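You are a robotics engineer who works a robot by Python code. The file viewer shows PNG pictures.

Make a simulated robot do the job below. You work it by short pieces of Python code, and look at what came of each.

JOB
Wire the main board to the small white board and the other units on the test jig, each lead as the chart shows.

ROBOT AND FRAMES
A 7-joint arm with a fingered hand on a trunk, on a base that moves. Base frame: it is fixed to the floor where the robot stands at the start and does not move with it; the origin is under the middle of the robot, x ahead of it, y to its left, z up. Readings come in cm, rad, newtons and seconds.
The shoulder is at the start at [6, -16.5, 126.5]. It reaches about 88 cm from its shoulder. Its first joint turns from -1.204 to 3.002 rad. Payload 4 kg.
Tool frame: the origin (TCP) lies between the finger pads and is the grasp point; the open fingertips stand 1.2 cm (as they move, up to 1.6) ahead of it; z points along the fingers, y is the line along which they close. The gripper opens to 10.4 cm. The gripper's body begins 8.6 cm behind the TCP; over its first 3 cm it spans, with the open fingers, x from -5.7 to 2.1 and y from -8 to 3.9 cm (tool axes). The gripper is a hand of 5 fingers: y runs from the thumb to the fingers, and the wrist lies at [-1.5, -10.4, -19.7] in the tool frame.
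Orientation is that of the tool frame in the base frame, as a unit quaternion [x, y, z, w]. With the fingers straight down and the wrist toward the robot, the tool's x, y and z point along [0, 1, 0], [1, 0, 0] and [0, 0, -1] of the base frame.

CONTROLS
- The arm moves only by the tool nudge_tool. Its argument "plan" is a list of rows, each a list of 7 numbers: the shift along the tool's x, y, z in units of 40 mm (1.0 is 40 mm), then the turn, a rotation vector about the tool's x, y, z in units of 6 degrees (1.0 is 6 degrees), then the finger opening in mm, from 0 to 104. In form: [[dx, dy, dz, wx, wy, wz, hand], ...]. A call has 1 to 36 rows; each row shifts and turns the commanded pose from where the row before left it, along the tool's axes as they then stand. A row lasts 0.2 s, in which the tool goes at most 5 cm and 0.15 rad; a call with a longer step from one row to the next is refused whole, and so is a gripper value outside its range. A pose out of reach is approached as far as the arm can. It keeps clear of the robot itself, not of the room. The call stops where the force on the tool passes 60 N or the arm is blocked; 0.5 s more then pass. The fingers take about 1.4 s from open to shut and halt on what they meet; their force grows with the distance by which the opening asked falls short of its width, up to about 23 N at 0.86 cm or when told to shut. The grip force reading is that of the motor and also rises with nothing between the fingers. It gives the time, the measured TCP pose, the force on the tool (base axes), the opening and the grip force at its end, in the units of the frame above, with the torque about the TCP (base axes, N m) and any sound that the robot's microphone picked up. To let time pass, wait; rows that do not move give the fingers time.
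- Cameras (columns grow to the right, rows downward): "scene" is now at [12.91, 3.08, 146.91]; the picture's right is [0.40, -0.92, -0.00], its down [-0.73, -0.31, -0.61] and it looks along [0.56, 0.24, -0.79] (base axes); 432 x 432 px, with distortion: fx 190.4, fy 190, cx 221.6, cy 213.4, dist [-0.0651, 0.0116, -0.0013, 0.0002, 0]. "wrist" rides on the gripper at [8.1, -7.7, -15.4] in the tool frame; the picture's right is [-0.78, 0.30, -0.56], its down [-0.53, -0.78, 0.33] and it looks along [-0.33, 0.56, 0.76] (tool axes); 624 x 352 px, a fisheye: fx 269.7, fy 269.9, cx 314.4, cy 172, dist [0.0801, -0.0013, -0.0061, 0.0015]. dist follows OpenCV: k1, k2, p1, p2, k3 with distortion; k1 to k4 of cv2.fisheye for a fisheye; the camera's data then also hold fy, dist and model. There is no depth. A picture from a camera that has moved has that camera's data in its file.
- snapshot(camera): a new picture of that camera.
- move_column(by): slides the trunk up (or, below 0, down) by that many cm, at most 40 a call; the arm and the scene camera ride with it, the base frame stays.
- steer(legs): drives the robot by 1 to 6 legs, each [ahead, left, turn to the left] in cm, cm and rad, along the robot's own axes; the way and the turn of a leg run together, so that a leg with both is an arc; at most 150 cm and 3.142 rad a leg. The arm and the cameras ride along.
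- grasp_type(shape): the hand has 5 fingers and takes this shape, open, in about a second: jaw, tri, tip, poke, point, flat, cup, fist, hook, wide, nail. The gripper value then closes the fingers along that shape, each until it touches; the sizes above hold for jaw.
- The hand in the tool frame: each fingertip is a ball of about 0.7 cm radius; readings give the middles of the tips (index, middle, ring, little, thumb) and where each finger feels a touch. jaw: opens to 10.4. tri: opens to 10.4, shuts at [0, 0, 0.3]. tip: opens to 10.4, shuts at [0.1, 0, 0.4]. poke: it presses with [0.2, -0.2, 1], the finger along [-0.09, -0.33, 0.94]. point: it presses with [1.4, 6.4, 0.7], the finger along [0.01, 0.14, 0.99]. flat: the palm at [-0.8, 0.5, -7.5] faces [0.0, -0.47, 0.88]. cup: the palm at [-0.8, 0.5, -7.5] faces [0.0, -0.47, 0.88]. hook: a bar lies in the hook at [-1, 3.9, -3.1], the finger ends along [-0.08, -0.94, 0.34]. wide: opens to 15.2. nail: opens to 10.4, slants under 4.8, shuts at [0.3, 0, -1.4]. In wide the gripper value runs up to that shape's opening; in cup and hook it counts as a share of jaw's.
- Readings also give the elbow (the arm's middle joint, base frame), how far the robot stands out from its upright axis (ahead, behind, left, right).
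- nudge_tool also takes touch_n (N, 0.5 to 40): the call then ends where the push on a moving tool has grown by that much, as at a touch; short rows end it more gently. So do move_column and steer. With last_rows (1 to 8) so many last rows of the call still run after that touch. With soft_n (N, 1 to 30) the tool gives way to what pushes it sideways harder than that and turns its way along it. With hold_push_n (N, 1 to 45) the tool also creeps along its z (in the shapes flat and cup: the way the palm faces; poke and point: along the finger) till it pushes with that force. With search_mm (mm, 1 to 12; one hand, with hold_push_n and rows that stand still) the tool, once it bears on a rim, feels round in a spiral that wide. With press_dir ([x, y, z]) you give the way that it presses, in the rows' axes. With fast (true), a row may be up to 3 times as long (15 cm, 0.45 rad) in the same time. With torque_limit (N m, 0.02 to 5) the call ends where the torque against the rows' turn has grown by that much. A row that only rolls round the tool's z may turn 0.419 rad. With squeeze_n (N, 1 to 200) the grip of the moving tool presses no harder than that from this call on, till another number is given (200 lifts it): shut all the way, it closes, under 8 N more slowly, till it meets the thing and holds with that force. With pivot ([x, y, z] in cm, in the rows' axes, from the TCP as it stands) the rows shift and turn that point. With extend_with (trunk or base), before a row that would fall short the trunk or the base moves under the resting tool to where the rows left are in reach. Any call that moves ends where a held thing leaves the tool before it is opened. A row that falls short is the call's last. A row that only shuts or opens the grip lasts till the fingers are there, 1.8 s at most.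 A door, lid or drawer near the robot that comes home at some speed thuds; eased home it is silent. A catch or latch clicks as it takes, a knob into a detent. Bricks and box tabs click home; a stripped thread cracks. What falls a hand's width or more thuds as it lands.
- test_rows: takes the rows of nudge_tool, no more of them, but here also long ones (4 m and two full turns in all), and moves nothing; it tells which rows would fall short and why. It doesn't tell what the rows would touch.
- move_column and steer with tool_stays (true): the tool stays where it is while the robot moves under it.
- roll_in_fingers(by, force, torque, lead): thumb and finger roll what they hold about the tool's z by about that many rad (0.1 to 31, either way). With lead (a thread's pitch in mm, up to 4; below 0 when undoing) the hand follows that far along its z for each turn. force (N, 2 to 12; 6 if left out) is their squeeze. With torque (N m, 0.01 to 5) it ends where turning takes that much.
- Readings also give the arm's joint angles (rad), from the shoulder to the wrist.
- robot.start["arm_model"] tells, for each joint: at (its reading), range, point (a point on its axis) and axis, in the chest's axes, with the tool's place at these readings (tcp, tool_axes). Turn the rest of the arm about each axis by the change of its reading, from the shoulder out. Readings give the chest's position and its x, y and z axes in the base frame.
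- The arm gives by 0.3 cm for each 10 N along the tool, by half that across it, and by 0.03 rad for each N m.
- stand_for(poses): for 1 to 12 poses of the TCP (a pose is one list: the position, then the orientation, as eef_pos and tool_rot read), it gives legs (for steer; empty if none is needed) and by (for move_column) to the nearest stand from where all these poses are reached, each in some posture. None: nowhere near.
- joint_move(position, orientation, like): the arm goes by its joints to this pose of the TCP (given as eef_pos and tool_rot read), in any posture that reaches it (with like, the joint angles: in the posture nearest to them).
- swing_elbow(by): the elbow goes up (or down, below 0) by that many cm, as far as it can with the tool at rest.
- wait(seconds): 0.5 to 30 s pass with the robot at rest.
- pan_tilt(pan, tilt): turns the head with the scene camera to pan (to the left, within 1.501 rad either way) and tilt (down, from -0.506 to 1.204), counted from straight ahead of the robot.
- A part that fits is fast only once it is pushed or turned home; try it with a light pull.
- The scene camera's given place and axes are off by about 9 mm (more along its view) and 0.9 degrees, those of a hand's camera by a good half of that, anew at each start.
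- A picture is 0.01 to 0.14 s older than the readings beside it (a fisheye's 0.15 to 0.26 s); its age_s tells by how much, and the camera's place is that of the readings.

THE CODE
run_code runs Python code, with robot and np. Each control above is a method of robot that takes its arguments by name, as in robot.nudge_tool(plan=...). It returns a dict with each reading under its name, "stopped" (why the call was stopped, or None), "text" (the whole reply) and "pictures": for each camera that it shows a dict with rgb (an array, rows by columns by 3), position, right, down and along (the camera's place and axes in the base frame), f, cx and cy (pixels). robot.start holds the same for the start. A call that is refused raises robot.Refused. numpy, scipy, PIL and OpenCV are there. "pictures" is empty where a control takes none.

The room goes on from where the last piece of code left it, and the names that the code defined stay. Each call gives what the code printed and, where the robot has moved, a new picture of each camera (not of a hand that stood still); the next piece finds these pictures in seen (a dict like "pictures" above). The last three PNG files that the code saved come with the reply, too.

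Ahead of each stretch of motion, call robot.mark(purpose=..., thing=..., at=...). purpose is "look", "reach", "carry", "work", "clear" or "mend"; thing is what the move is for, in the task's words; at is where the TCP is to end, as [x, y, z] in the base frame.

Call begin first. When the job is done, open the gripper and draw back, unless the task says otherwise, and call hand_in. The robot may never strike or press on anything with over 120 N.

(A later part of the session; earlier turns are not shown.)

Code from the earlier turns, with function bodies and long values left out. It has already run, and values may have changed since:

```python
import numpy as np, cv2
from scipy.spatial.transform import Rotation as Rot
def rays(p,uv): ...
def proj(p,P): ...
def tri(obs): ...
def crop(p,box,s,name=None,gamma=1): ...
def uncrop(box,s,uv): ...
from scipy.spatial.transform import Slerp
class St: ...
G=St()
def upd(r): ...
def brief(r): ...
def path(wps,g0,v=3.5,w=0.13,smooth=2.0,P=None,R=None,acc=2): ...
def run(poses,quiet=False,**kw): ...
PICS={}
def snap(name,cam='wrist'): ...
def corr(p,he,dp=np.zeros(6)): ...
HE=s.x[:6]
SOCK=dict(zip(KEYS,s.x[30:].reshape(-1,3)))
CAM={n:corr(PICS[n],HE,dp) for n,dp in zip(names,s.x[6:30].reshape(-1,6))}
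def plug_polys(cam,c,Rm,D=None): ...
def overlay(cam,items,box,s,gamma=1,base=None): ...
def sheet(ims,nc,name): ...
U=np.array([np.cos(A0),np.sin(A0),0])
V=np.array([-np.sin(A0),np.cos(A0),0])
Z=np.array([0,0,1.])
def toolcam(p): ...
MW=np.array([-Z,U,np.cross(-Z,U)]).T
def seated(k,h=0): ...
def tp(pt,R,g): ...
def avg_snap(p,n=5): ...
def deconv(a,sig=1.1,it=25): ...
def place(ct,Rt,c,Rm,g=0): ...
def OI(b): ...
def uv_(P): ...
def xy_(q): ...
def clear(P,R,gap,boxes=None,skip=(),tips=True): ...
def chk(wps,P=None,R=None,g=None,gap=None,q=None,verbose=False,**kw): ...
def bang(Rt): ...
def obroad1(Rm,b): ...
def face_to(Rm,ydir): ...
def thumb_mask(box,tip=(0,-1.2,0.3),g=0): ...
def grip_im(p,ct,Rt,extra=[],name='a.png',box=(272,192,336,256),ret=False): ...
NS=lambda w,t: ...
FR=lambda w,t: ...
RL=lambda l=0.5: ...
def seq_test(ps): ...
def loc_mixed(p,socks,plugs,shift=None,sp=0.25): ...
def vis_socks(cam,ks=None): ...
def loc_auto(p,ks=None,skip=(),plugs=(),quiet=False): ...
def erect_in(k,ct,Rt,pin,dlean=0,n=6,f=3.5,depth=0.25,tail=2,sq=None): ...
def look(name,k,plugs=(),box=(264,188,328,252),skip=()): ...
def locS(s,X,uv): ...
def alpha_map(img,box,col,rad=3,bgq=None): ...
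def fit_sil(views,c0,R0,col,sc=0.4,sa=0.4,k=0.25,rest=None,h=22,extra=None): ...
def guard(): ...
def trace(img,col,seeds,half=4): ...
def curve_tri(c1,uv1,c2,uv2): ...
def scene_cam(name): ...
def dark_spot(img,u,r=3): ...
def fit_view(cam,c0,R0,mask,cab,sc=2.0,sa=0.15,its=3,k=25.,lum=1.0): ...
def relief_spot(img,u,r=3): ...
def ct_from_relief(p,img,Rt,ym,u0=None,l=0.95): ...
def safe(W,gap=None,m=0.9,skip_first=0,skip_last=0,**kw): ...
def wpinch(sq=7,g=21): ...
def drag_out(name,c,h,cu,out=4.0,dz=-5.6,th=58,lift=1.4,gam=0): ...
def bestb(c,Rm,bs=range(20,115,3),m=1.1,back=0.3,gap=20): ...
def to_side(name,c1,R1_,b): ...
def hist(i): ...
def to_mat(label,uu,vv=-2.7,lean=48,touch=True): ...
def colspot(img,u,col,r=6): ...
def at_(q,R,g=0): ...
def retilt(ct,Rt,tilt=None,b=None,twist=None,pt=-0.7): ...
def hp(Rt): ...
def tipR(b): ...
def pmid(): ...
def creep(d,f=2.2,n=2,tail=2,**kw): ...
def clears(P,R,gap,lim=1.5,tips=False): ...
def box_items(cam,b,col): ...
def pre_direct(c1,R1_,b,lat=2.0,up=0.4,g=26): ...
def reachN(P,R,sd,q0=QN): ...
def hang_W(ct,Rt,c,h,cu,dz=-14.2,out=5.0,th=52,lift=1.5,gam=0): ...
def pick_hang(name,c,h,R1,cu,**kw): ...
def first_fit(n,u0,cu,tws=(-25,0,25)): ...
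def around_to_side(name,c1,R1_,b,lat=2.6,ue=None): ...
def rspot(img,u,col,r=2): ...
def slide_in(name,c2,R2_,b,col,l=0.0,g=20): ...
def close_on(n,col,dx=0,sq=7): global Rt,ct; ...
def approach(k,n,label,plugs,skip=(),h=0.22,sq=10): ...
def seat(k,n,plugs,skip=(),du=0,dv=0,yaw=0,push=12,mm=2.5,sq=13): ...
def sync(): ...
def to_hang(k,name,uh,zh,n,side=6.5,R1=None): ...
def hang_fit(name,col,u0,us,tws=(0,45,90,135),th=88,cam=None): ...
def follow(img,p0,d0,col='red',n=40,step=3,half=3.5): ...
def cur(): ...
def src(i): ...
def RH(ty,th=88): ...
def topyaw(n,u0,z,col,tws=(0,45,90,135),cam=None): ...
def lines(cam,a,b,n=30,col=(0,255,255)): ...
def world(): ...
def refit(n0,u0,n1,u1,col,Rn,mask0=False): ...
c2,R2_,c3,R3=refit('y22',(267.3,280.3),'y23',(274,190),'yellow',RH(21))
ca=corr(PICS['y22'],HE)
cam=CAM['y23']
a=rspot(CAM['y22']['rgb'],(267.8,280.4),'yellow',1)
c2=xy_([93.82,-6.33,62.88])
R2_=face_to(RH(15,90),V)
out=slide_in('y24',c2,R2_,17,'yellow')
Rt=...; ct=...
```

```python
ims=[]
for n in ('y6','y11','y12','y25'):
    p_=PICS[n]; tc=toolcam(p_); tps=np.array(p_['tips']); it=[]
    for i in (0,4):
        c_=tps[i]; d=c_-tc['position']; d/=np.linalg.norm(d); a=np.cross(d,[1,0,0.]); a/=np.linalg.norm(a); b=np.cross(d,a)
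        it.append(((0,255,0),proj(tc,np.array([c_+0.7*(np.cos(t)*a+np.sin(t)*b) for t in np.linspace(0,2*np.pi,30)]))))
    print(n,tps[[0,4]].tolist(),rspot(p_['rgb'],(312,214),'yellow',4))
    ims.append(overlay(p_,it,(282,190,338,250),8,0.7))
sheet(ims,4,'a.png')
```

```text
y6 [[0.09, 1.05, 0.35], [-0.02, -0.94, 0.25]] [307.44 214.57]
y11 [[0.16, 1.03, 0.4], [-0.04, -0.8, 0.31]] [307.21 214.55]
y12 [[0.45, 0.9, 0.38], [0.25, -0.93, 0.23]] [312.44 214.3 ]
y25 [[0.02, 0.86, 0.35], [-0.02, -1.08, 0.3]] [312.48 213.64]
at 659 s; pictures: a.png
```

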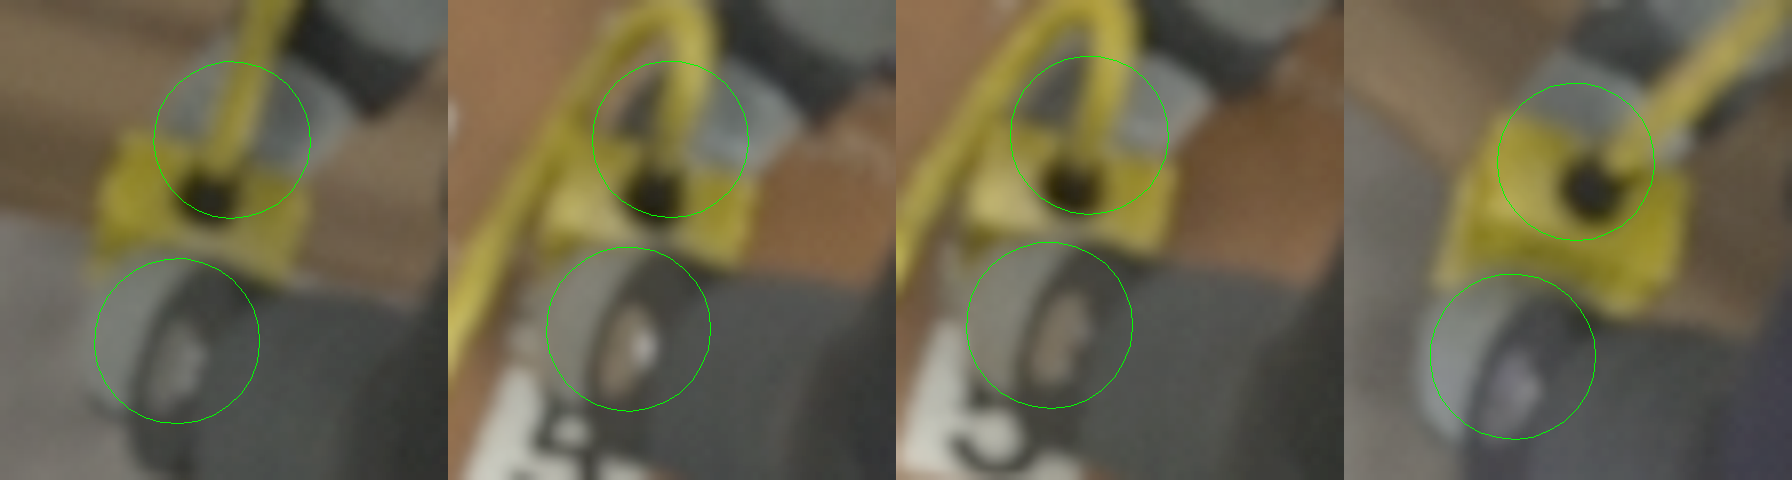

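```python
def ct_rel(n,u,Rt,ym=None,l=0.9):
    p_=PICS[n]; tc=toolcam(p_); tps=np.array(p_['tips']); pm=(tps[0]+tps[4])/2; ym=pm[1] if ym is None else ym
    d=rays(tc,u)[0]; X=tc['position']+d*(ym-l*Rt[1,0]-tc['position'][1])/d[1]; c=X+l*Rt[:,0]; return c,Rt.T@(pm-c)
def Rb(b,tilt=0):
    b=np.radians(b); l=np.array([-np.sin(b),np.radians(tilt),np.cos(b)]); l/=np.linalg.norm(l); t=np.array([0,-1.,0]); t-=l*(t@l); t/=np.linalg.norm(t); return np.array([l,np.cross(t,l),t]).T
print('y6',ct_rel('y6',(307.44,214.57),Rb(25))); print('y11',ct_rel('y11',(307.21,214.55),Rb(25)))
for tl in (0,-5,-10,5): print('y25',tl,ct_rel('y25',(312.48,213.64),Rb(17,tl)))
p=PICS['y25']; cam=corr(p,HE); cam['rgb']=avg_snap(p,4).astype(np.uint8); tc=toolcam(p); ims=[]
d_=deconv(cam['rgb'].astype(float),it=10)
for tl in (0,-10):
    c_,_=ct_rel('y25',(312.48,213.64),Rb(17,tl)); ims.append(overlay(cam,[((255,0,255),uv) for l,uv in plug_polys(tc,c_,Rb(17,tl)) if l>1],(286,196,334,244),10,0.7,base=d_))
ims.append(crop(d_,(286,196,334,244),10,gamma=0.7)); sheet(ims,3,'a.png')
# open view before closing
p4=PICS['y24']; c4=corr(p4,HE); u4=rspot(p4['rgb'],(311,214),'yellow',3); ca=corr(PICS['y22'],HE)
X1,e=tri([(CAM['y23'],(274.09,190.05)),(c4,u4)]); print(u4,uv_(X1+0.9*R3[:,0]),e)
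```

```text
y6 (array([0.07, 0.05, 0.48]), array([-0.15,  0.11, -0.  ]))
y11 (array([0.02, 0.12, 0.61]), array([-0.25,  0.07,  0.  ]))
y25 0 (array([ 0.26, -0.11, -0.29]), array([ 0.66,  0.07, -0.  ]))
y25 -5 (array([ 0.19, -0.11, -0.14]), array([ 0.5 ,  0.04, -0.04]))
y25 -10 (array([ 0.12, -0.11, -0.  ]), array([ 0.34,  0.01, -0.06]))
y25 5 (array([ 0.34, -0.11, -0.44]), array([0.83, 0.1 , 0.07]))
[311.15 214.16] [93.73 -6.   62.21] [array([ 0.6, -1.7]), array([-0.6,  1.6])]
at 659 s; pictures: a.png
```

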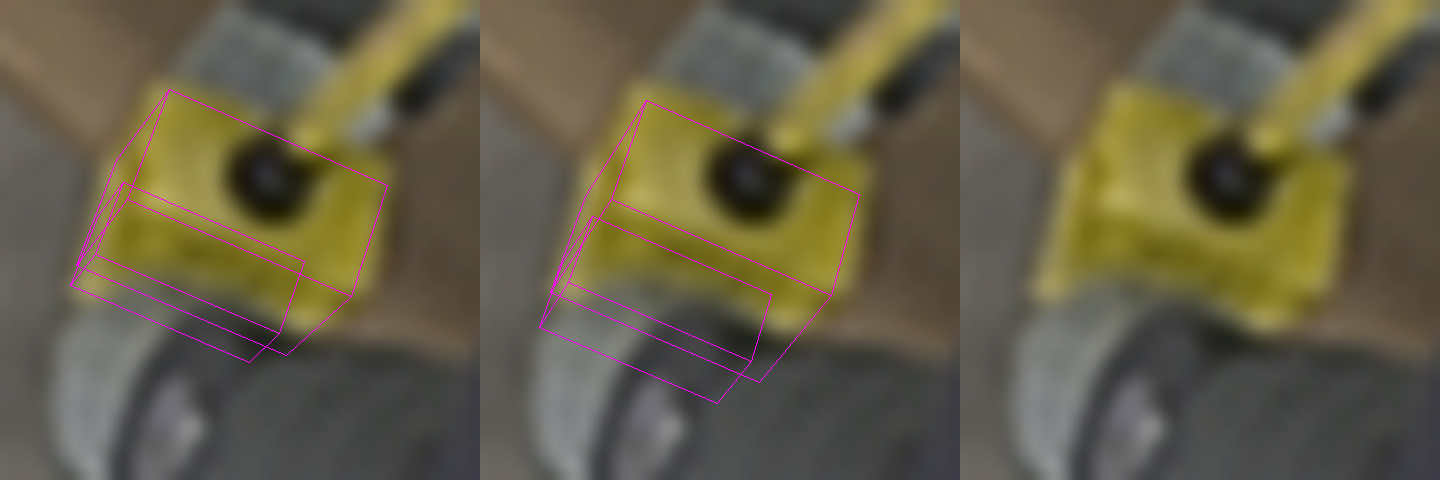

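```python
sync(); P1=G.P+G.R.apply([0.26,-0.03,-0.77]); print(clear(P1,G.R,16))
robot.mark(purpose="mend",thing="yellow lead, free plug, pinch higher",at=P1.tolist())
r=upd(robot.nudge_tool(plan=[[0,0,0,0,0,0,16]]+[[0.13/4,-0.015/4,-0.385/4,0,0,0,16]]*2,touch_n=4)); G.g=16; brief(r)
p=snap('tmp'); p=snap('y26'); u=rspot(p['rgb'],(309,216),'yellow',5); print(u,ct_rel('y26',u,Rb(17)))
crop(p,(280,190,340,250),8,'a.png',gamma=0.8)
```

```text
(0.52, 'slab', [0.6, 0.4, -9.0])
t 661.3 | eef_pos [93.98, -1.95, 64.27] | tool_rot [-0.153, 0.977, -0.026, -0.144] | wrist_force [1.2, 0.2, 0.5] | wrist_torque [0.0, 0.0, 0.0] | finger_gap 1.56 | grip_force 0.1 | joint angles [-0.105, 0.702, -0.438, 0.953, -1.045, 0.538, 1.791] | elbow [98.81, -29.72, 107.43]
   >> None ["joints allow a turn about the tool's z of: [0.349, -0.698]"]
[310.64 218.62] (array([-0.15, -0.07,  0.55]), array([-0.29, -0.12,  0.  ]))
at 661 s; pictures: scene, wrist, a.png
```

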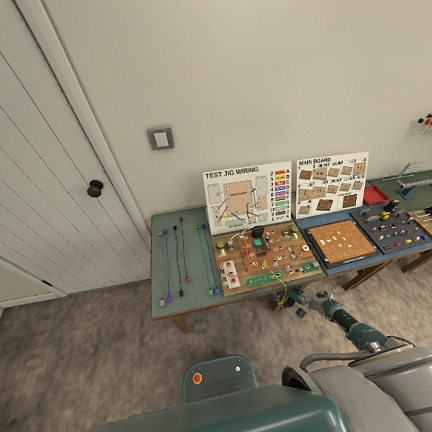

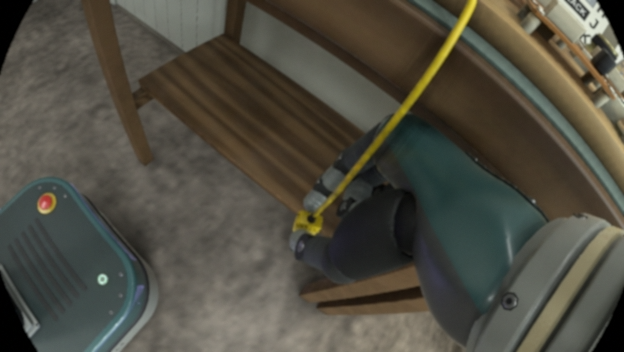

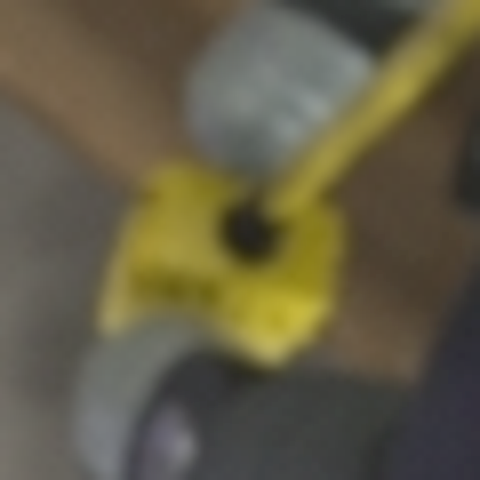

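```python
def close_on(n,col,dx=0,sq=7,u0=(311,216)):
    global ct,Rt
    r=upd(robot.nudge_tool(plan=[[dx/4,0,0,0,0,0,0]],squeeze_n=sq)); G.g=0; brief(r); print(r['fingertips'])
    p=snap('tmp'); p=snap(n); img=avg_snap(p,3); u=rspot(img,u0,col,4); ct,pp=ct_rel(n,u,Rt)
    print(u,'ct',ct,'pin in plug',pp,hp(tipR(bang(Rt)))); grip_im(p,ct,Rt)
Rt=Rb(17); close_on('y27','yellow',dx=-0.1)
```

```text
t 661.9 | eef_pos [94.18, -1.8, 64.06] | tool_rot [-0.154, 0.977, -0.025, -0.144] | wrist_force [-0.2, -0.2, 0.1] | wrist_torque [-0.03, 0.01, -0.02] | finger_gap 0.51 | grip_force 3.6 | joint angles [-0.101, 0.7, -0.436, 0.942, -1.044, 0.543, 1.784] | elbow [98.98, -29.81, 107.51]
   >> None ['touch: [[-0.01, 0.52, 0.33], -, -, -, [0.08, -0.56, 0.34]]', "joints allow a turn about the tool's z of: [0.349, -0.524]"]
[[0.07, 1.06, 0.52], [-0.95, -0.31, -4.72], [-2.48, -0.78, -5.61], [-3.73, -0.82, -6.13], [-0.01, -1.19, 0.29]]
[309.   218.45] ct [-0.09 -0.07  0.66] pin in plug [-0.28 -0.04 -0.  ] b 17.0 tilt -3.8 twist 1.3
at 662 s; pictures: scene, wrist, a.png
```

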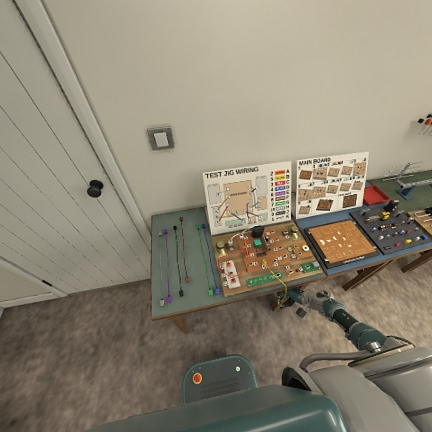

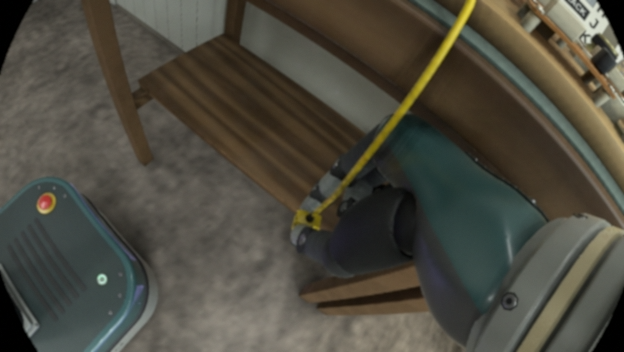

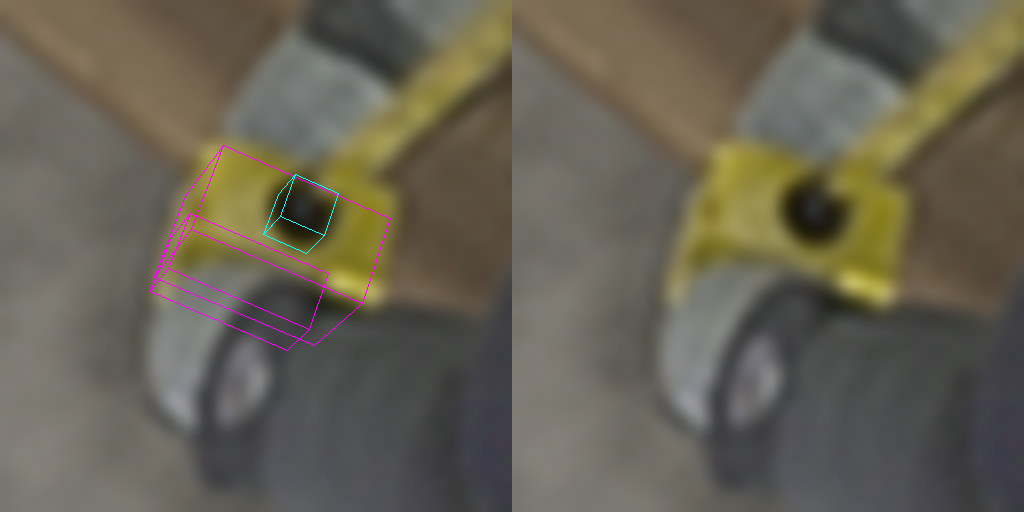

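```python
c17=loc_auto(PICS['y17']); CAM['y17']=c17
for n in ('y10','y12','y14','y15'): print(n,uv_(CAM[n]['position']) if n in CAM else None)
sheet([crop(PICS['y17'],(0,80,200,352),3,gamma=0.8),crop(PICS['y12'],(60,80,330,352),3,gamma=0.8)],2,'a.png')
s=snap('sy27','scene'); crop(s,(205,215,285,300),10,'b.png',gamma=0.8)
```

```text
loc d [ 0.1  -0.15 -0.03] {'4': 0.3, '6': 0.2, '7': 0.1, '8': 0.1, 'B': 0.2, 'D': 0.2, 'E': 0.2, 'F': 0.2}
y10 [ 87.37  -0.99 100.9 ]
y12 [87.08 -1.09 99.13]
y14 [79.14 -7.04 97.23]
y15 [85.72 -7.14 96.98]
at 662 s; pictures: a.png, b.png
```

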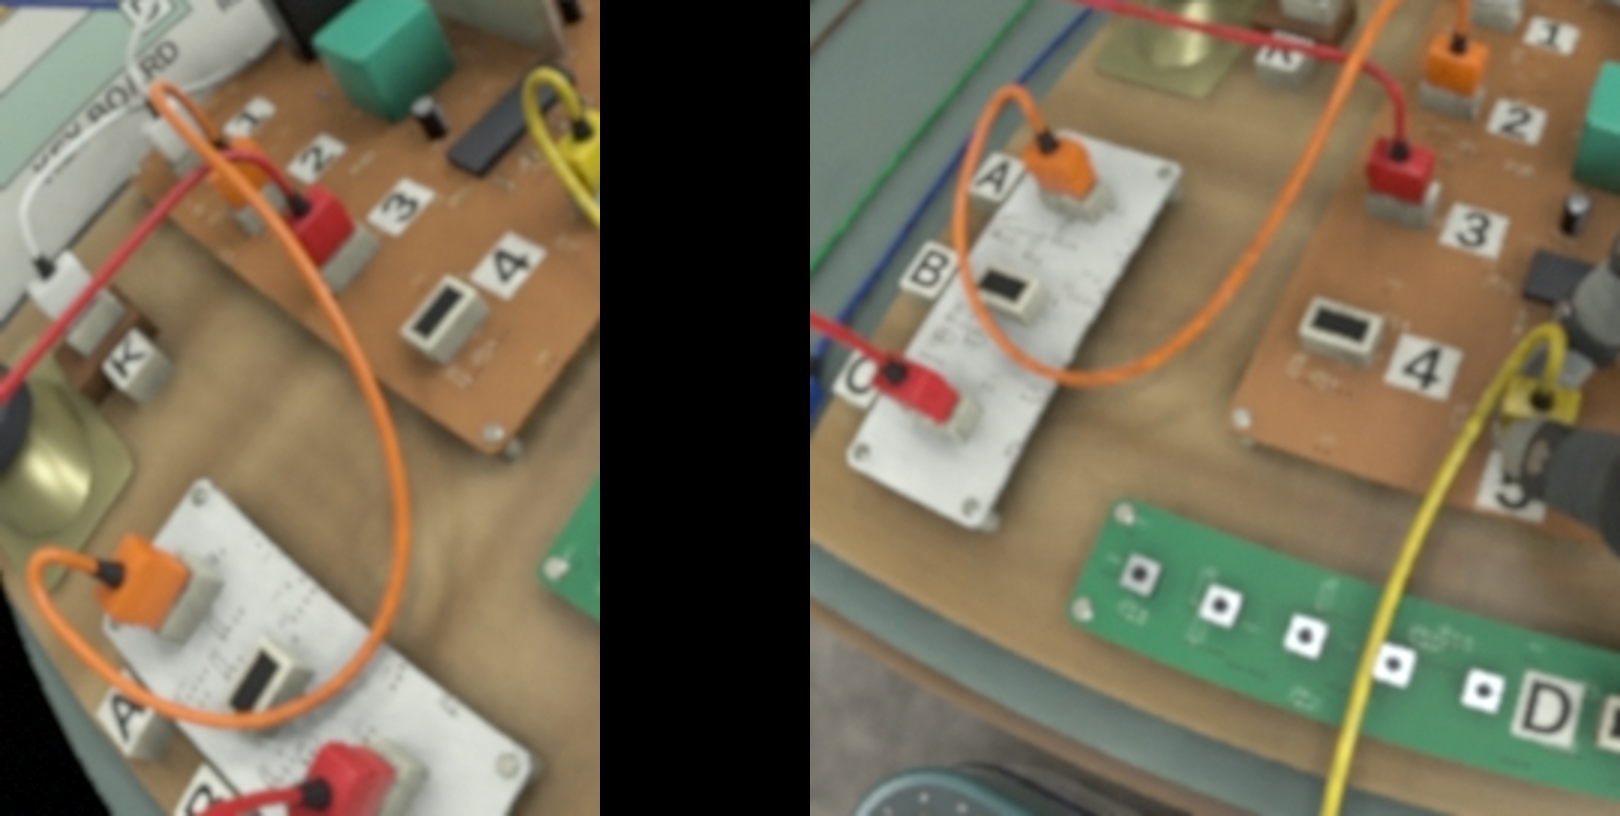

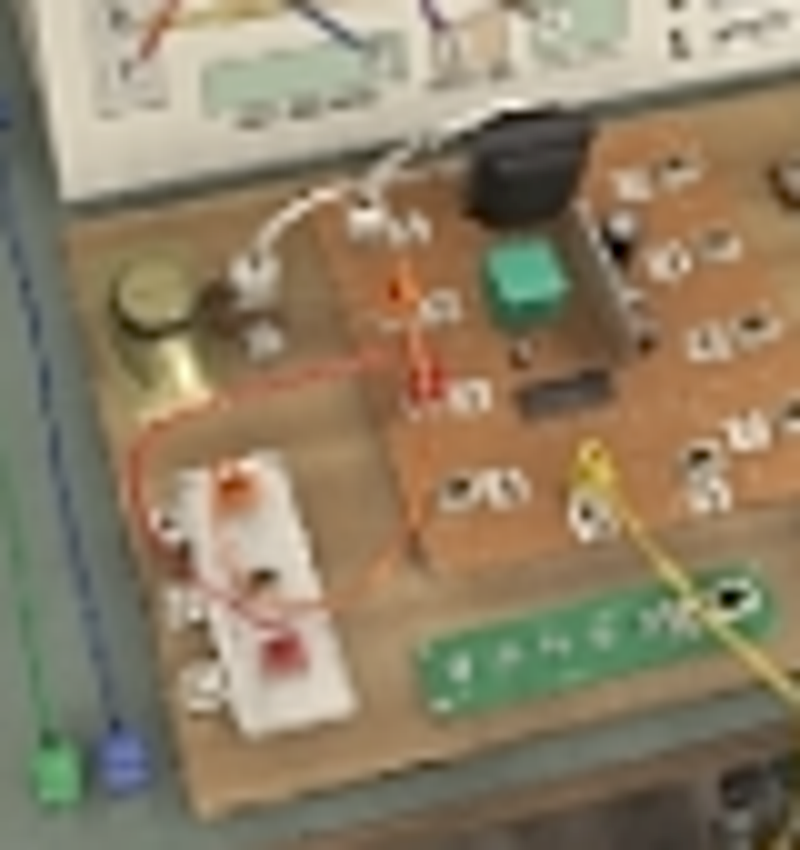

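```python
ua=uncrop((0,80,200,352),3,[(100,572),(60,553),(33,572),(50,625),(100,672),(170,710),(250,722),(320,700),(375,650),(400,570),(400,490),(378,400),(340,315),(290,240),(230,172),(175,110),(158,88)])
ub=uncrop((60,80,330,352),3,[(x-810,y) for x,y in [(1045,135),(1020,95),(1000,95),(972,150),(960,230),(972,300),(1010,355),(1070,380),(1140,370),(1200,325),(1260,245),(1310,160),(1350,75),(1385,5)]])
XO=curve_tri(c17,ua,CAM['y12'],ub); print(uv_(XO).round(1))
print(G.r['finger_gap'])
```

```text
[[  72.9    9.2   82.9]
 [  74.     6.2   85.6]
 [   2.8  203.   -86.2]
 [  73.     9.    84.3]
 [  73.6    7.3   85.6]
 [  70.7   10.6   82.1]
 [  71.5    8.9   83.6]
 [  71.5    7.5   83. ]
 [ 139.6 -127.5  214.5]
 [  71.9    6.1   82.2]
 [ 216.3 -264.1  392.1]
 [  72.7    4.9   81.4]
 [   4.6  135.1  -93.5]
 [  73.8    4.2   80.8]
 [  62.2   30.2   41.8]
 [  75.3    4.1   80.2]
 [  72.8   11.9   67.9]
 [  77.     4.8   80. ]
 [  76.8    5.8   78.5]
 [  78.4    3.8   83. ]
 [  78.4    4.8   81.6]
 [  79.3    2.3   86.7]
 [  79.6    5.8   82.7]
 [  79.7    1.8   88.8]
 [  80.4    7.    83.9]
 [  79.9    1.9   90.1]
 [  80.9    8.7   84.8]
 [  79.9    2.3   91.1]
 [  81.2   10.7   85.8]
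 [  80.1    4.    91.2]
 [  79.9    2.9   91.8]
 [  81.4   12.8   86.7]
 [  80.1    3.9   91.6]
 [  80.     3.2   92. ]]
0.51
at 662 s; pictures: none, as the robot has not moved
```

```python
from scipy.optimize import least_squares
from scipy.interpolate import CubicSpline
from scipy.spatial import cKDTree
s=scene_cam('sy27')
us=uncrop((205,215,285,300),10,[(228,478),(213,505),(215,550),(240,590),(280,610),(320,607),(370,580),(408,535),(423,470),(423,410),(415,350),(406,290),(403,265)])
def dens(u,n=200):
    u=np.array(u,float); t=np.r_[0,np.cumsum(np.linalg.norm(np.diff(u,axis=0),axis=1))]; return CubicSpline(t,u)(np.linspace(0,t[-1],n))
def fit_curve(views,X0,ws=0.6):
    tt=np.linspace(0,1,len(X0)); te=np.linspace(0,1,600)
    def res(x):
        X=x.reshape(-1,3); C=CubicSpline(tt,X)(te); out=[]
        for cam,u,w in views:
            T=cKDTree(proj(cam,C)); out.append(w*T.query(u)[0])
        out.append(ws*np.diff(X,3,axis=0).ravel()); out.append(5*(X[0]-X0[0])); out.append(5*(X[-1]-X0[-1])); L=np.linalg.norm(np.diff(X,axis=0),axis=1); out.append(L-L.mean())
        return np.concatenate(out)
    o=least_squares(res,np.array(X0).ravel(),diff_step=1e-4); return CubicSpline(tt,o.x.reshape(-1,3))(np.linspace(0,1,40)),o.cost
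X0=xy_(np.array([[72.9,9.2,82.9],[72.3,9,84.6],[71.6,7.2,84],[72.3,5,82.5],[74.5,4,81.5],[77.5,4.3,81.7],[79.8,6,83],[80.9,8.7,84.8],[81.3,12,86.4],[81.5,15,86.4],[81.7,16.4,84.8],[81.9,16.5,82.9]])) if False else np.array([xy_(q) for q in [[72.9,9.2,82.9],[72.3,9,84.6],[71.6,7.2,84],[72.3,5,82.5],[74.5,4,81.5],[77.5,4.3,81.7],[79.8,6,83],[80.9,8.7,84.8],[81.3,12,86.4],[81.5,15,86.4],[81.9,16.4,84.8],list(uv_(SOCK['2'])+[0,0,1.8])]])
XO,cst=fit_curve([(c17,dens(ua,40),1),(CAM['y12'],dens(ub,40),1),(s,dens(us,30),1.5)],X0); print(cst, np.linalg.norm(np.diff(XO,axis=0),axis=1).sum()); print(uv_(XO).round(1)[:26])
sheet([overlay(c17,[((0,255,255),proj(c17,XO))],(0,80,200,352),3,0.8),overlay(CAM['y12'],[((0,255,255),proj(CAM['y12'],XO))],(60,80,260,352),3,0.8),overlay(s,[((0,255,255),proj(s,XO))],(205,215,265,296),10,0.8)],3,'a.png')
```

```text
scene shift [-0.2 -0.6]
21.516479819835418 31.169421636822978
[[73.   9.2 82.9]
 [72.9  9.3 83.7]
 [72.7  9.3 84.2]
 [72.5  9.2 84.5]
 [72.3  9.  84.5]
 [72.   8.8 84.3]
 [71.8  8.4 84. ]
 [71.6  7.9 83.6]
 [71.6  7.3 83.1]
 [71.7  6.6 82.6]
 [71.9  6.  82.1]
 [72.3  5.3 81.6]
 [72.9  4.7 81.2]
 [73.6  4.2 80.9]
 [74.4  3.9 80.7]
 [75.3  3.8 80.6]
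 [76.2  4.  80.7]
 [77.1  4.2 80.9]
 [77.9  4.6 81.2]
 [78.6  5.  81.6]
 [79.2  5.4 82.2]
 [79.7  6.  82.7]
 [80.1  6.6 83.2]
 [80.5  7.3 83.8]
 [80.8  8.1 84.3]
 [81.   8.9 84.8]]
at 662 s; pictures: a.png
```

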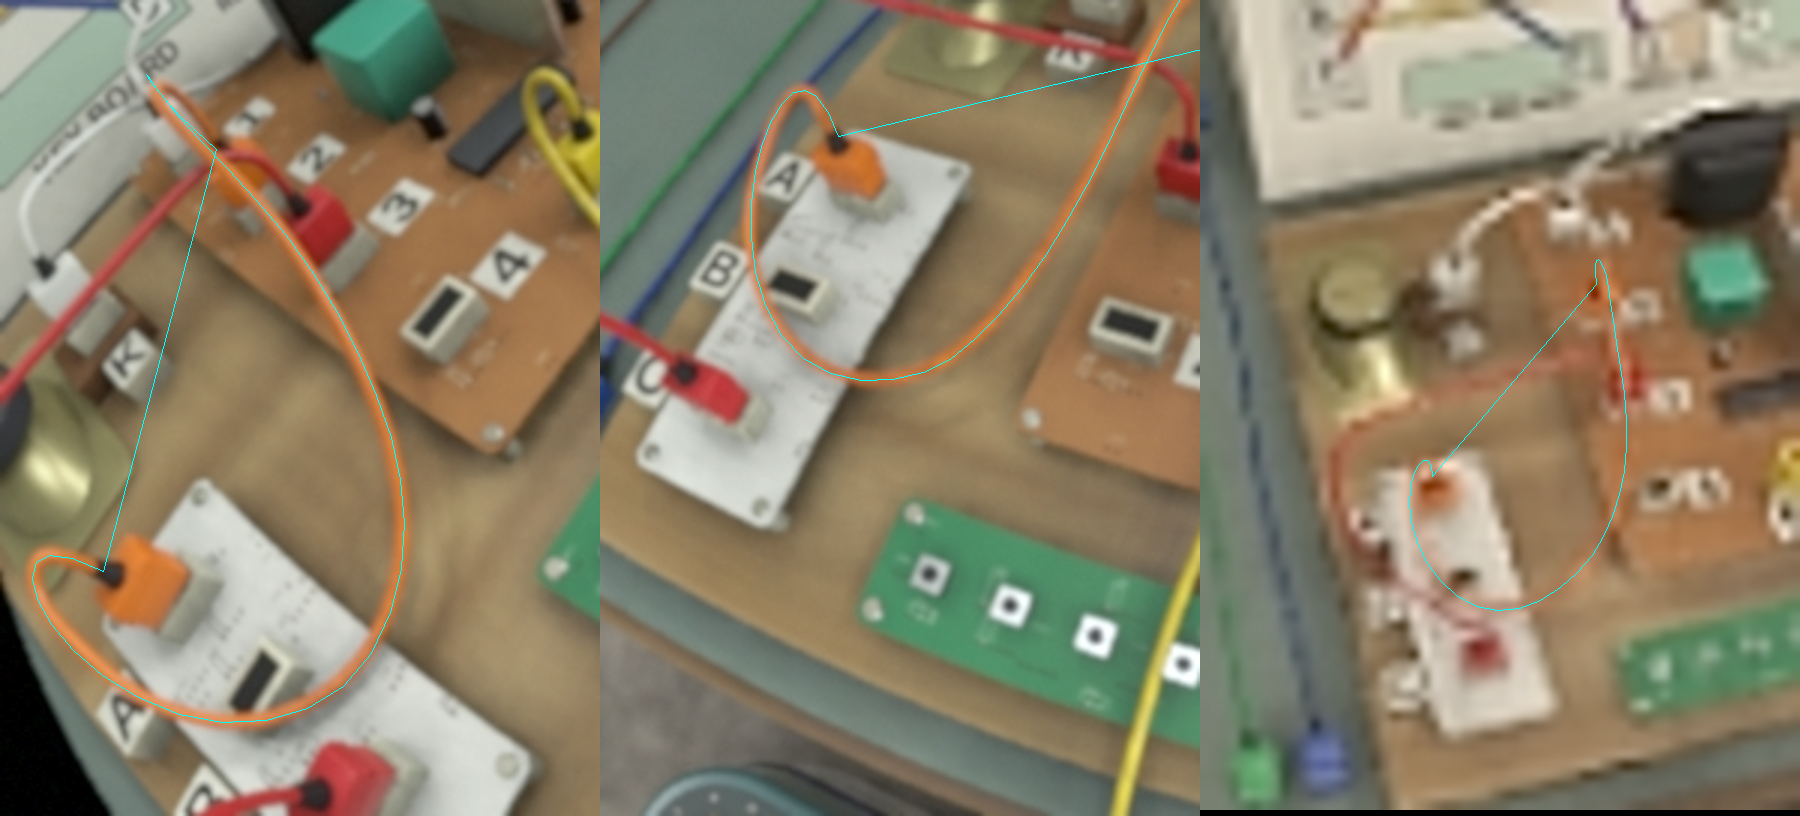

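```python
k='B'; sync(); p=snap('y28'); u=rspot(avg_snap(p,3),(309,218),'yellow',3); print(u,ct_rel('y28',u,Rt))
hv=place(ct,Rt,seated(k,0.71+0.9)+1.6*U+0.15*V,MW); RB=hv[1]; sl=Slerp([0,1],Rot.concatenate([G.R,OI(22)]))
W=[(G.P-2.2*V+1.0*Z,sl(0.1),0),at_([93,-11.5,74],sl(0.6)),at_([90,-11.5,85],sl(1)),at_([83,-7,90.5],OI(22)),at_([77,2.5,89],OI(19)),at_([75.4,5.4,85.8],RB),hv]
ps=safe(W,gap=7,v=2.8,acc=3,m=0.4,smooth=2); chk(W,gap=7,v=2.8)
if ps:
    robot.mark(purpose="carry",thing="yellow lead, free plug, to socket B",at=place(ct,Rt,seated(k,1.0),MW)[0].tolist())
    r=run(ps,touch_n=6,squeeze_n=8); print(r['fingertips']); p=snap('tmp'); p=look('y29',k,plugs=['green','blue'],box=(256,180,336,260))
```

```text
[309.19 218.36] (array([-0.09, -0.07,  0.63]), array([-0.25, -0.05, -0.  ]))
rows 22 clear [0.75, 0.72, 0.41, 0.76, 1.79, 2.67, 3.36, 5.01, 6.56, 7.95, 9, 9, 9, 9, 8.76, 8.05, 7.07, 5.57, 3.75, 2.25, 1.36, 1.07] every row is in reach OK
rows 21 clear [0.79, 0.41, 0.34, 1.27, 2.32, 2.89, 4.08, 5.87, 7.29, 8.55, 9, 9, 9, 9, 8.34, 7.7, 6.39, 4.72, 2.74, 1.53, 1.07] min (0.34, 'slab', [-4.2, 2.0, -8.0]) arm (6.5, 'slab') ik 0.0 margin 0.22 q [ 0.21  0.89 -0.88  1.86  0.34 -0.68  1.09]
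t 683.0 | eef_pos [74.61, 9.13, 84.36] | tool_rot [-0.022, 0.988, -0.005, -0.151] | wrist_force [0.5, 0.8, 0.3] | wrist_torque [-0.01, 0.03, 0.0] | finger_gap 0.53 | grip_force 7.8 | joint angles [0.171, 0.888, -0.833, 1.881, 0.346, -0.696, 1.058] | elbow [102.92, -23.61, 111.97]
   >> None ['touch: [[0.17, 0.4, 0.43], -, -, -, [0.06, -0.52, 0.3]]', "joints allow a turn about the tool's z of: [1.745, -0.524]"]
   err [ 0.05 -0.12  0.25] [-0.2   0.37 -0.11]
[[0.11, 0.89, 0.42], [-0.95, -0.17, -5.9], [-2.47, -0.41, -6.63], [-3.68, -0.65, -6.92], [0.06, -1.07, 0.29]]
loc d [ 0.21 -0.02 -0.05] {'green': 0.3, 'blue': 0.3}
nose [1.81 0.01 1.04] pinch over socket [1.7  0.02 2.78]
at 683 s; pictures: scene, wrist, a.png
```

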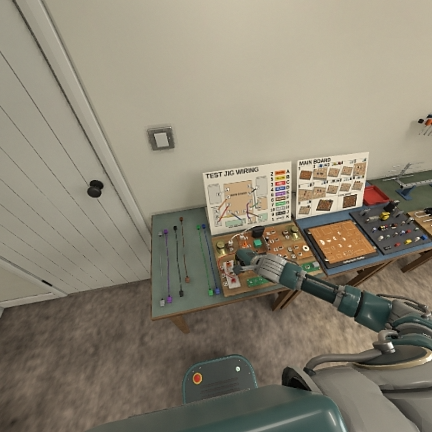

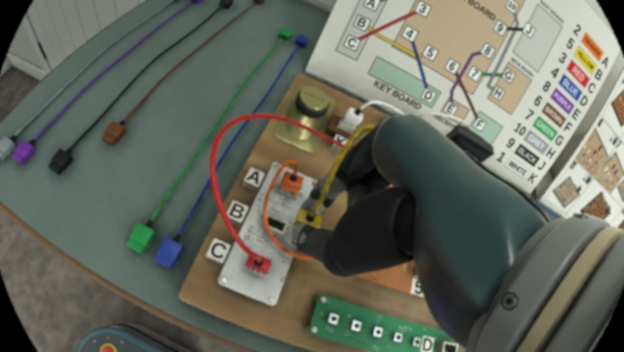

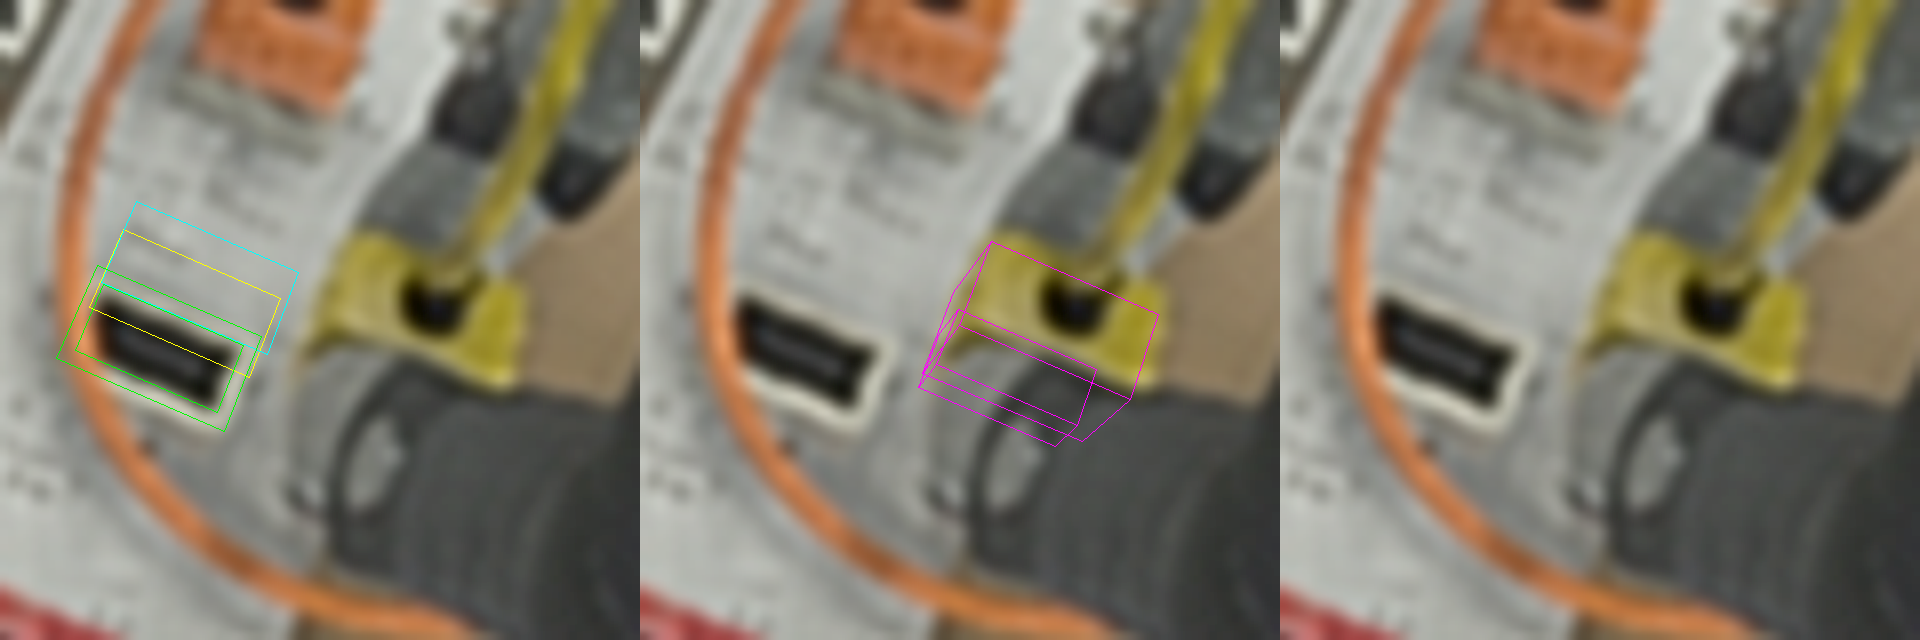

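```python
c29=CAM['y29']; uc=follow(PICS['y29']['rgb'],(283,165),(-0.6,0.8),'orange',n=36,step=3,half=4); print(uc[[0,10,20,-1]])
XO,cst=fit_curve([(c17,dens(ua,40),1),(CAM['y12'],dens(ub,40),1),(s,dens(us,30),1.0),(c29,uc,1.5)],XO[np.linspace(0,39,12).round().astype(int)]); print(cst); print((uv_(XO)-uv_(SOCK['B'])).round(2)[6:18])
crop(PICS['y29'],(230,140,400,300),6,'a.png',gamma=0.8)
```

```text
[[282.94 164.96]
 [268.49 191.24]
 [266.36 220.71]
 [293.89 253.92]]
33.606294322498094
[[-1.34  2.84  2.97]
 [-1.45  2.29  2.58]
 [-1.48  1.64  2.08]
 [-1.4   0.94  1.53]
 [-1.17  0.25  0.97]
 [-0.77 -0.38  0.45]
 [-0.19 -0.89  0.  ]
 [ 0.51 -1.27 -0.35]
 [ 1.29 -1.5  -0.59]
 [ 2.11 -1.55 -0.71]
 [ 2.92 -1.46 -0.69]
 [ 3.72 -1.25 -0.53]]
at 683 s; pictures: a.png
```

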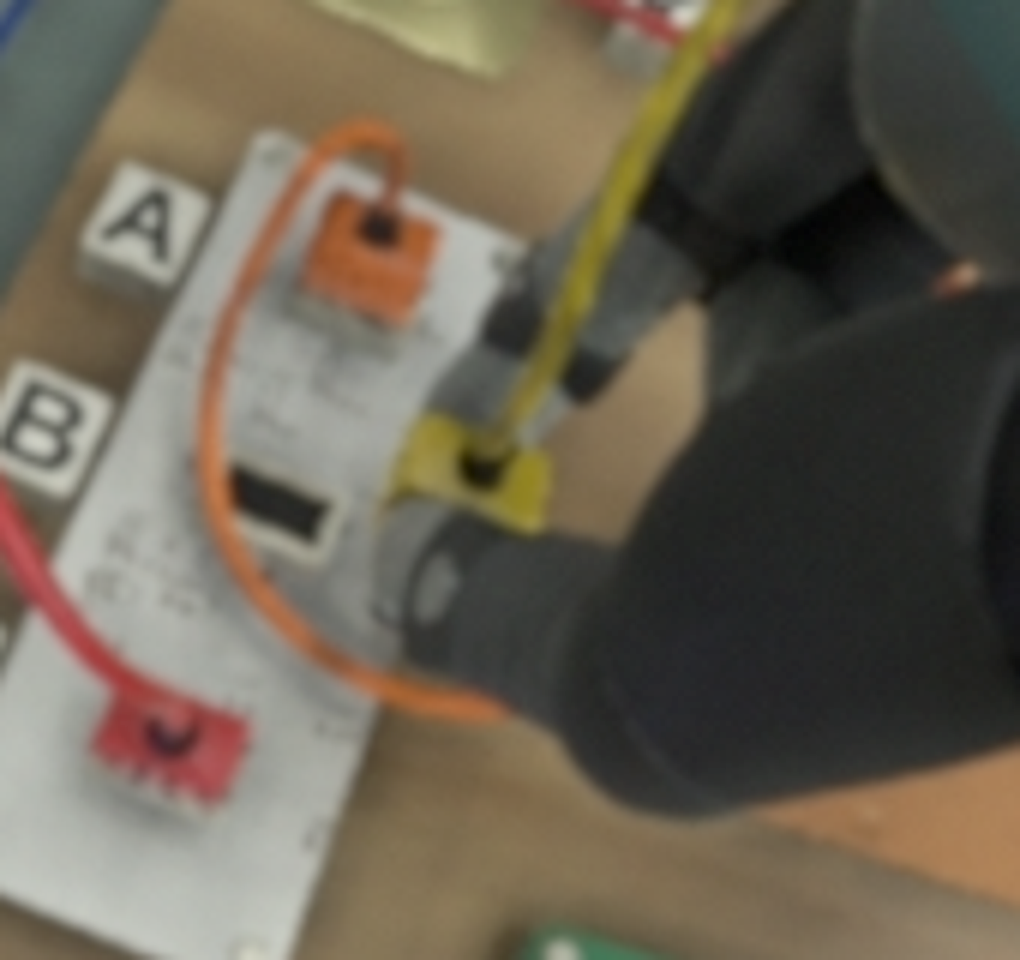

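```python
Rt=retilt(ct,Rt,twist=0)[1]; MWy=Rot.from_rotvec(np.radians(-4)*Z).as_matrix()@MW
def over(k,du,dv,h,M=None): return place(ct,Rt,seated(k,0.71+h)+du*U+dv*V,MW if M is None else M)
W=[over(k,0.9,0.05,0.27,MWy),over(k,-1.7,-0.35,0.25,MWy)]
ps=safe(W,gap=7,v=0.9,acc=1,m=0.05,smooth=0.5)
if ps:
    ps2=path([over(k,0,0,0.25,MWy)],0,P=W[-1][0],R=W[-1][1],v=0.9,acc=1)
    robot.mark(purpose="work",thing="yellow lead, plug into socket B",at=place(ct,Rt,seated(k),MW)[0].tolist())
    r=run(ps+[ps[-1]]+ps2,touch_n=3,squeeze_n=10); print(r['fingertips']); p=snap('tmp'); p=look('y30',k,plugs=['green','blue'],box=(272,186,344,258))
```

```text
rows 6 clear [1.11, 0.76, 0.64, 0.54, 0.47, 0.54] every row is in reach OK
t 686.0 | eef_pos [72.75, 9.16, 83.34] | tool_rot [0.009, 0.989, 0.001, -0.147] | wrist_force [0.2, 0.2, -0.2] | wrist_torque [0.02, 0.02, 0.04] | finger_gap 0.4 | grip_force 9.9 | joint angles [0.127, 0.798, -0.798, 1.878, 0.227, -0.771, 1.122] | elbow [100.46, -24.16, 109.61]
   >> None ['touch: [[0.01, 0.39, 0.39], -, -, -, [0.08, -0.47, 0.28]]', "joints allow a turn about the tool's z of: [1.745, -0.698]"]
   err [-0.22  0.14 -0.12] [-0.04 -0.09  0.27]
[[0.23, 0.91, 0.39], [-0.95, -0.17, -5.9], [-2.47, -0.41, -6.63], [-3.68, -0.65, -6.92], [0.01, -1.0, 0.36]]
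loc d [ 0.05  0.05 -0.05] {'green': 0.2, 'blue': 0.2}
nose [-0.21  0.1   0.22] pinch over socket [-0.25  0.13  1.96]
at 686 s; pictures: scene, wrist, a.png
```

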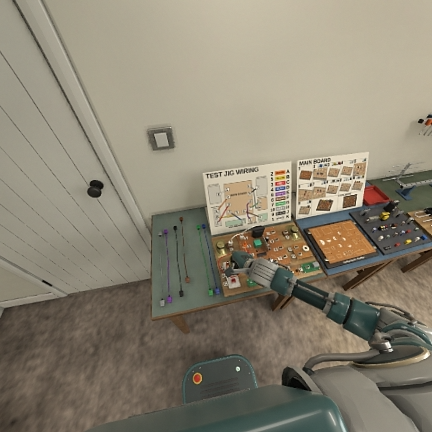

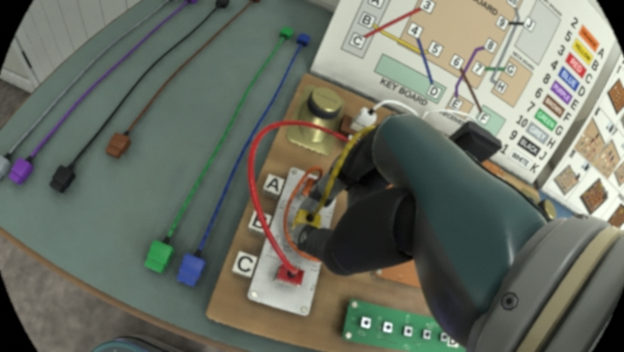

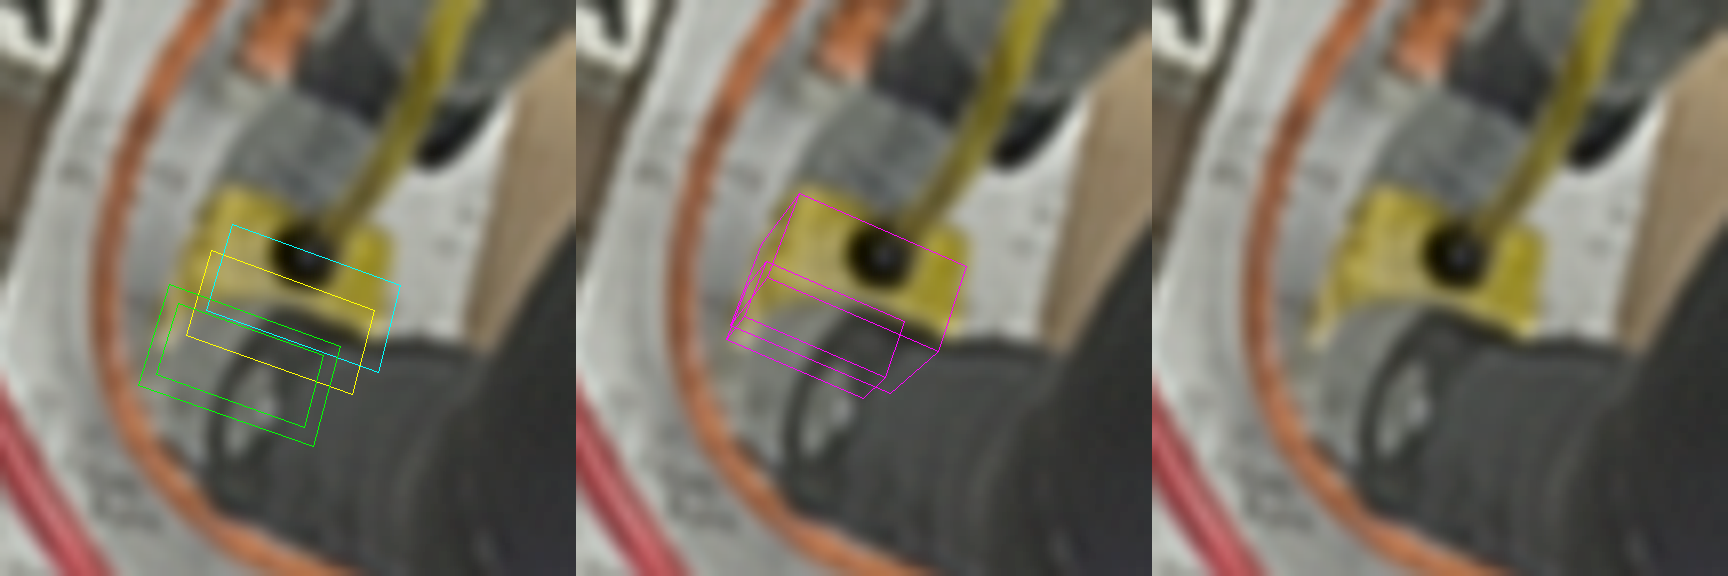

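```python
ok=seat(k,'y31',['green','blue'],du=0.19,dv=-0.09,yaw=0); print(ok)
```

```text
down [72.93, 9.11, 82.8] [-0.5, 0.5, 2.2] True
t 693.6 | eef_pos [72.94, 9.16, 82.2] | tool_rot [0.011, 0.988, 0.0, -0.153] | wrist_force [-0.9, -0.8, 4.0] | wrist_torque [-0.01, -0.03, -0.05] | finger_gap 0.36 | grip_force 13.1 | joint angles [0.119, 0.785, -0.798, 1.833, 0.232, -0.728, 1.112] | elbow [100.41, -24.61, 109.44]
   >> stopped in row 6: it sank and bears again, or is held from two sides; the commanded pose is now the measured one ['mean force: [-0.58, 0.18, 5.97]', 'touch: [[0.05, 0.39, 0.44], -, -, -, [0.11, -0.48, 0.34]]', "joints allow a turn about the tool's z of: [1.92, -0.524]", 'the tool went since the first touch: [0.0, 0.05, -0.56]', 'heard: snap', 'stopped in row 6: it sank and bears again, or is held from two sides; the commanded pose is now the measured one']
[[0.11, 0.81, 0.39], [-0.95, -0.17, -5.9], [-2.47, -0.41, -6.63], [-3.68, -0.65, -6.92], [0.15, -0.98, 0.24]]
loc d [ 0.04  0.05 -0.03] {'green': 0.4, 'blue': 0.4}
nose [ 0.06  0.03 -1.04] pinch over socket [-0.01  0.05  0.66]
True
at 694 s; pictures: scene, wrist, a.png
```

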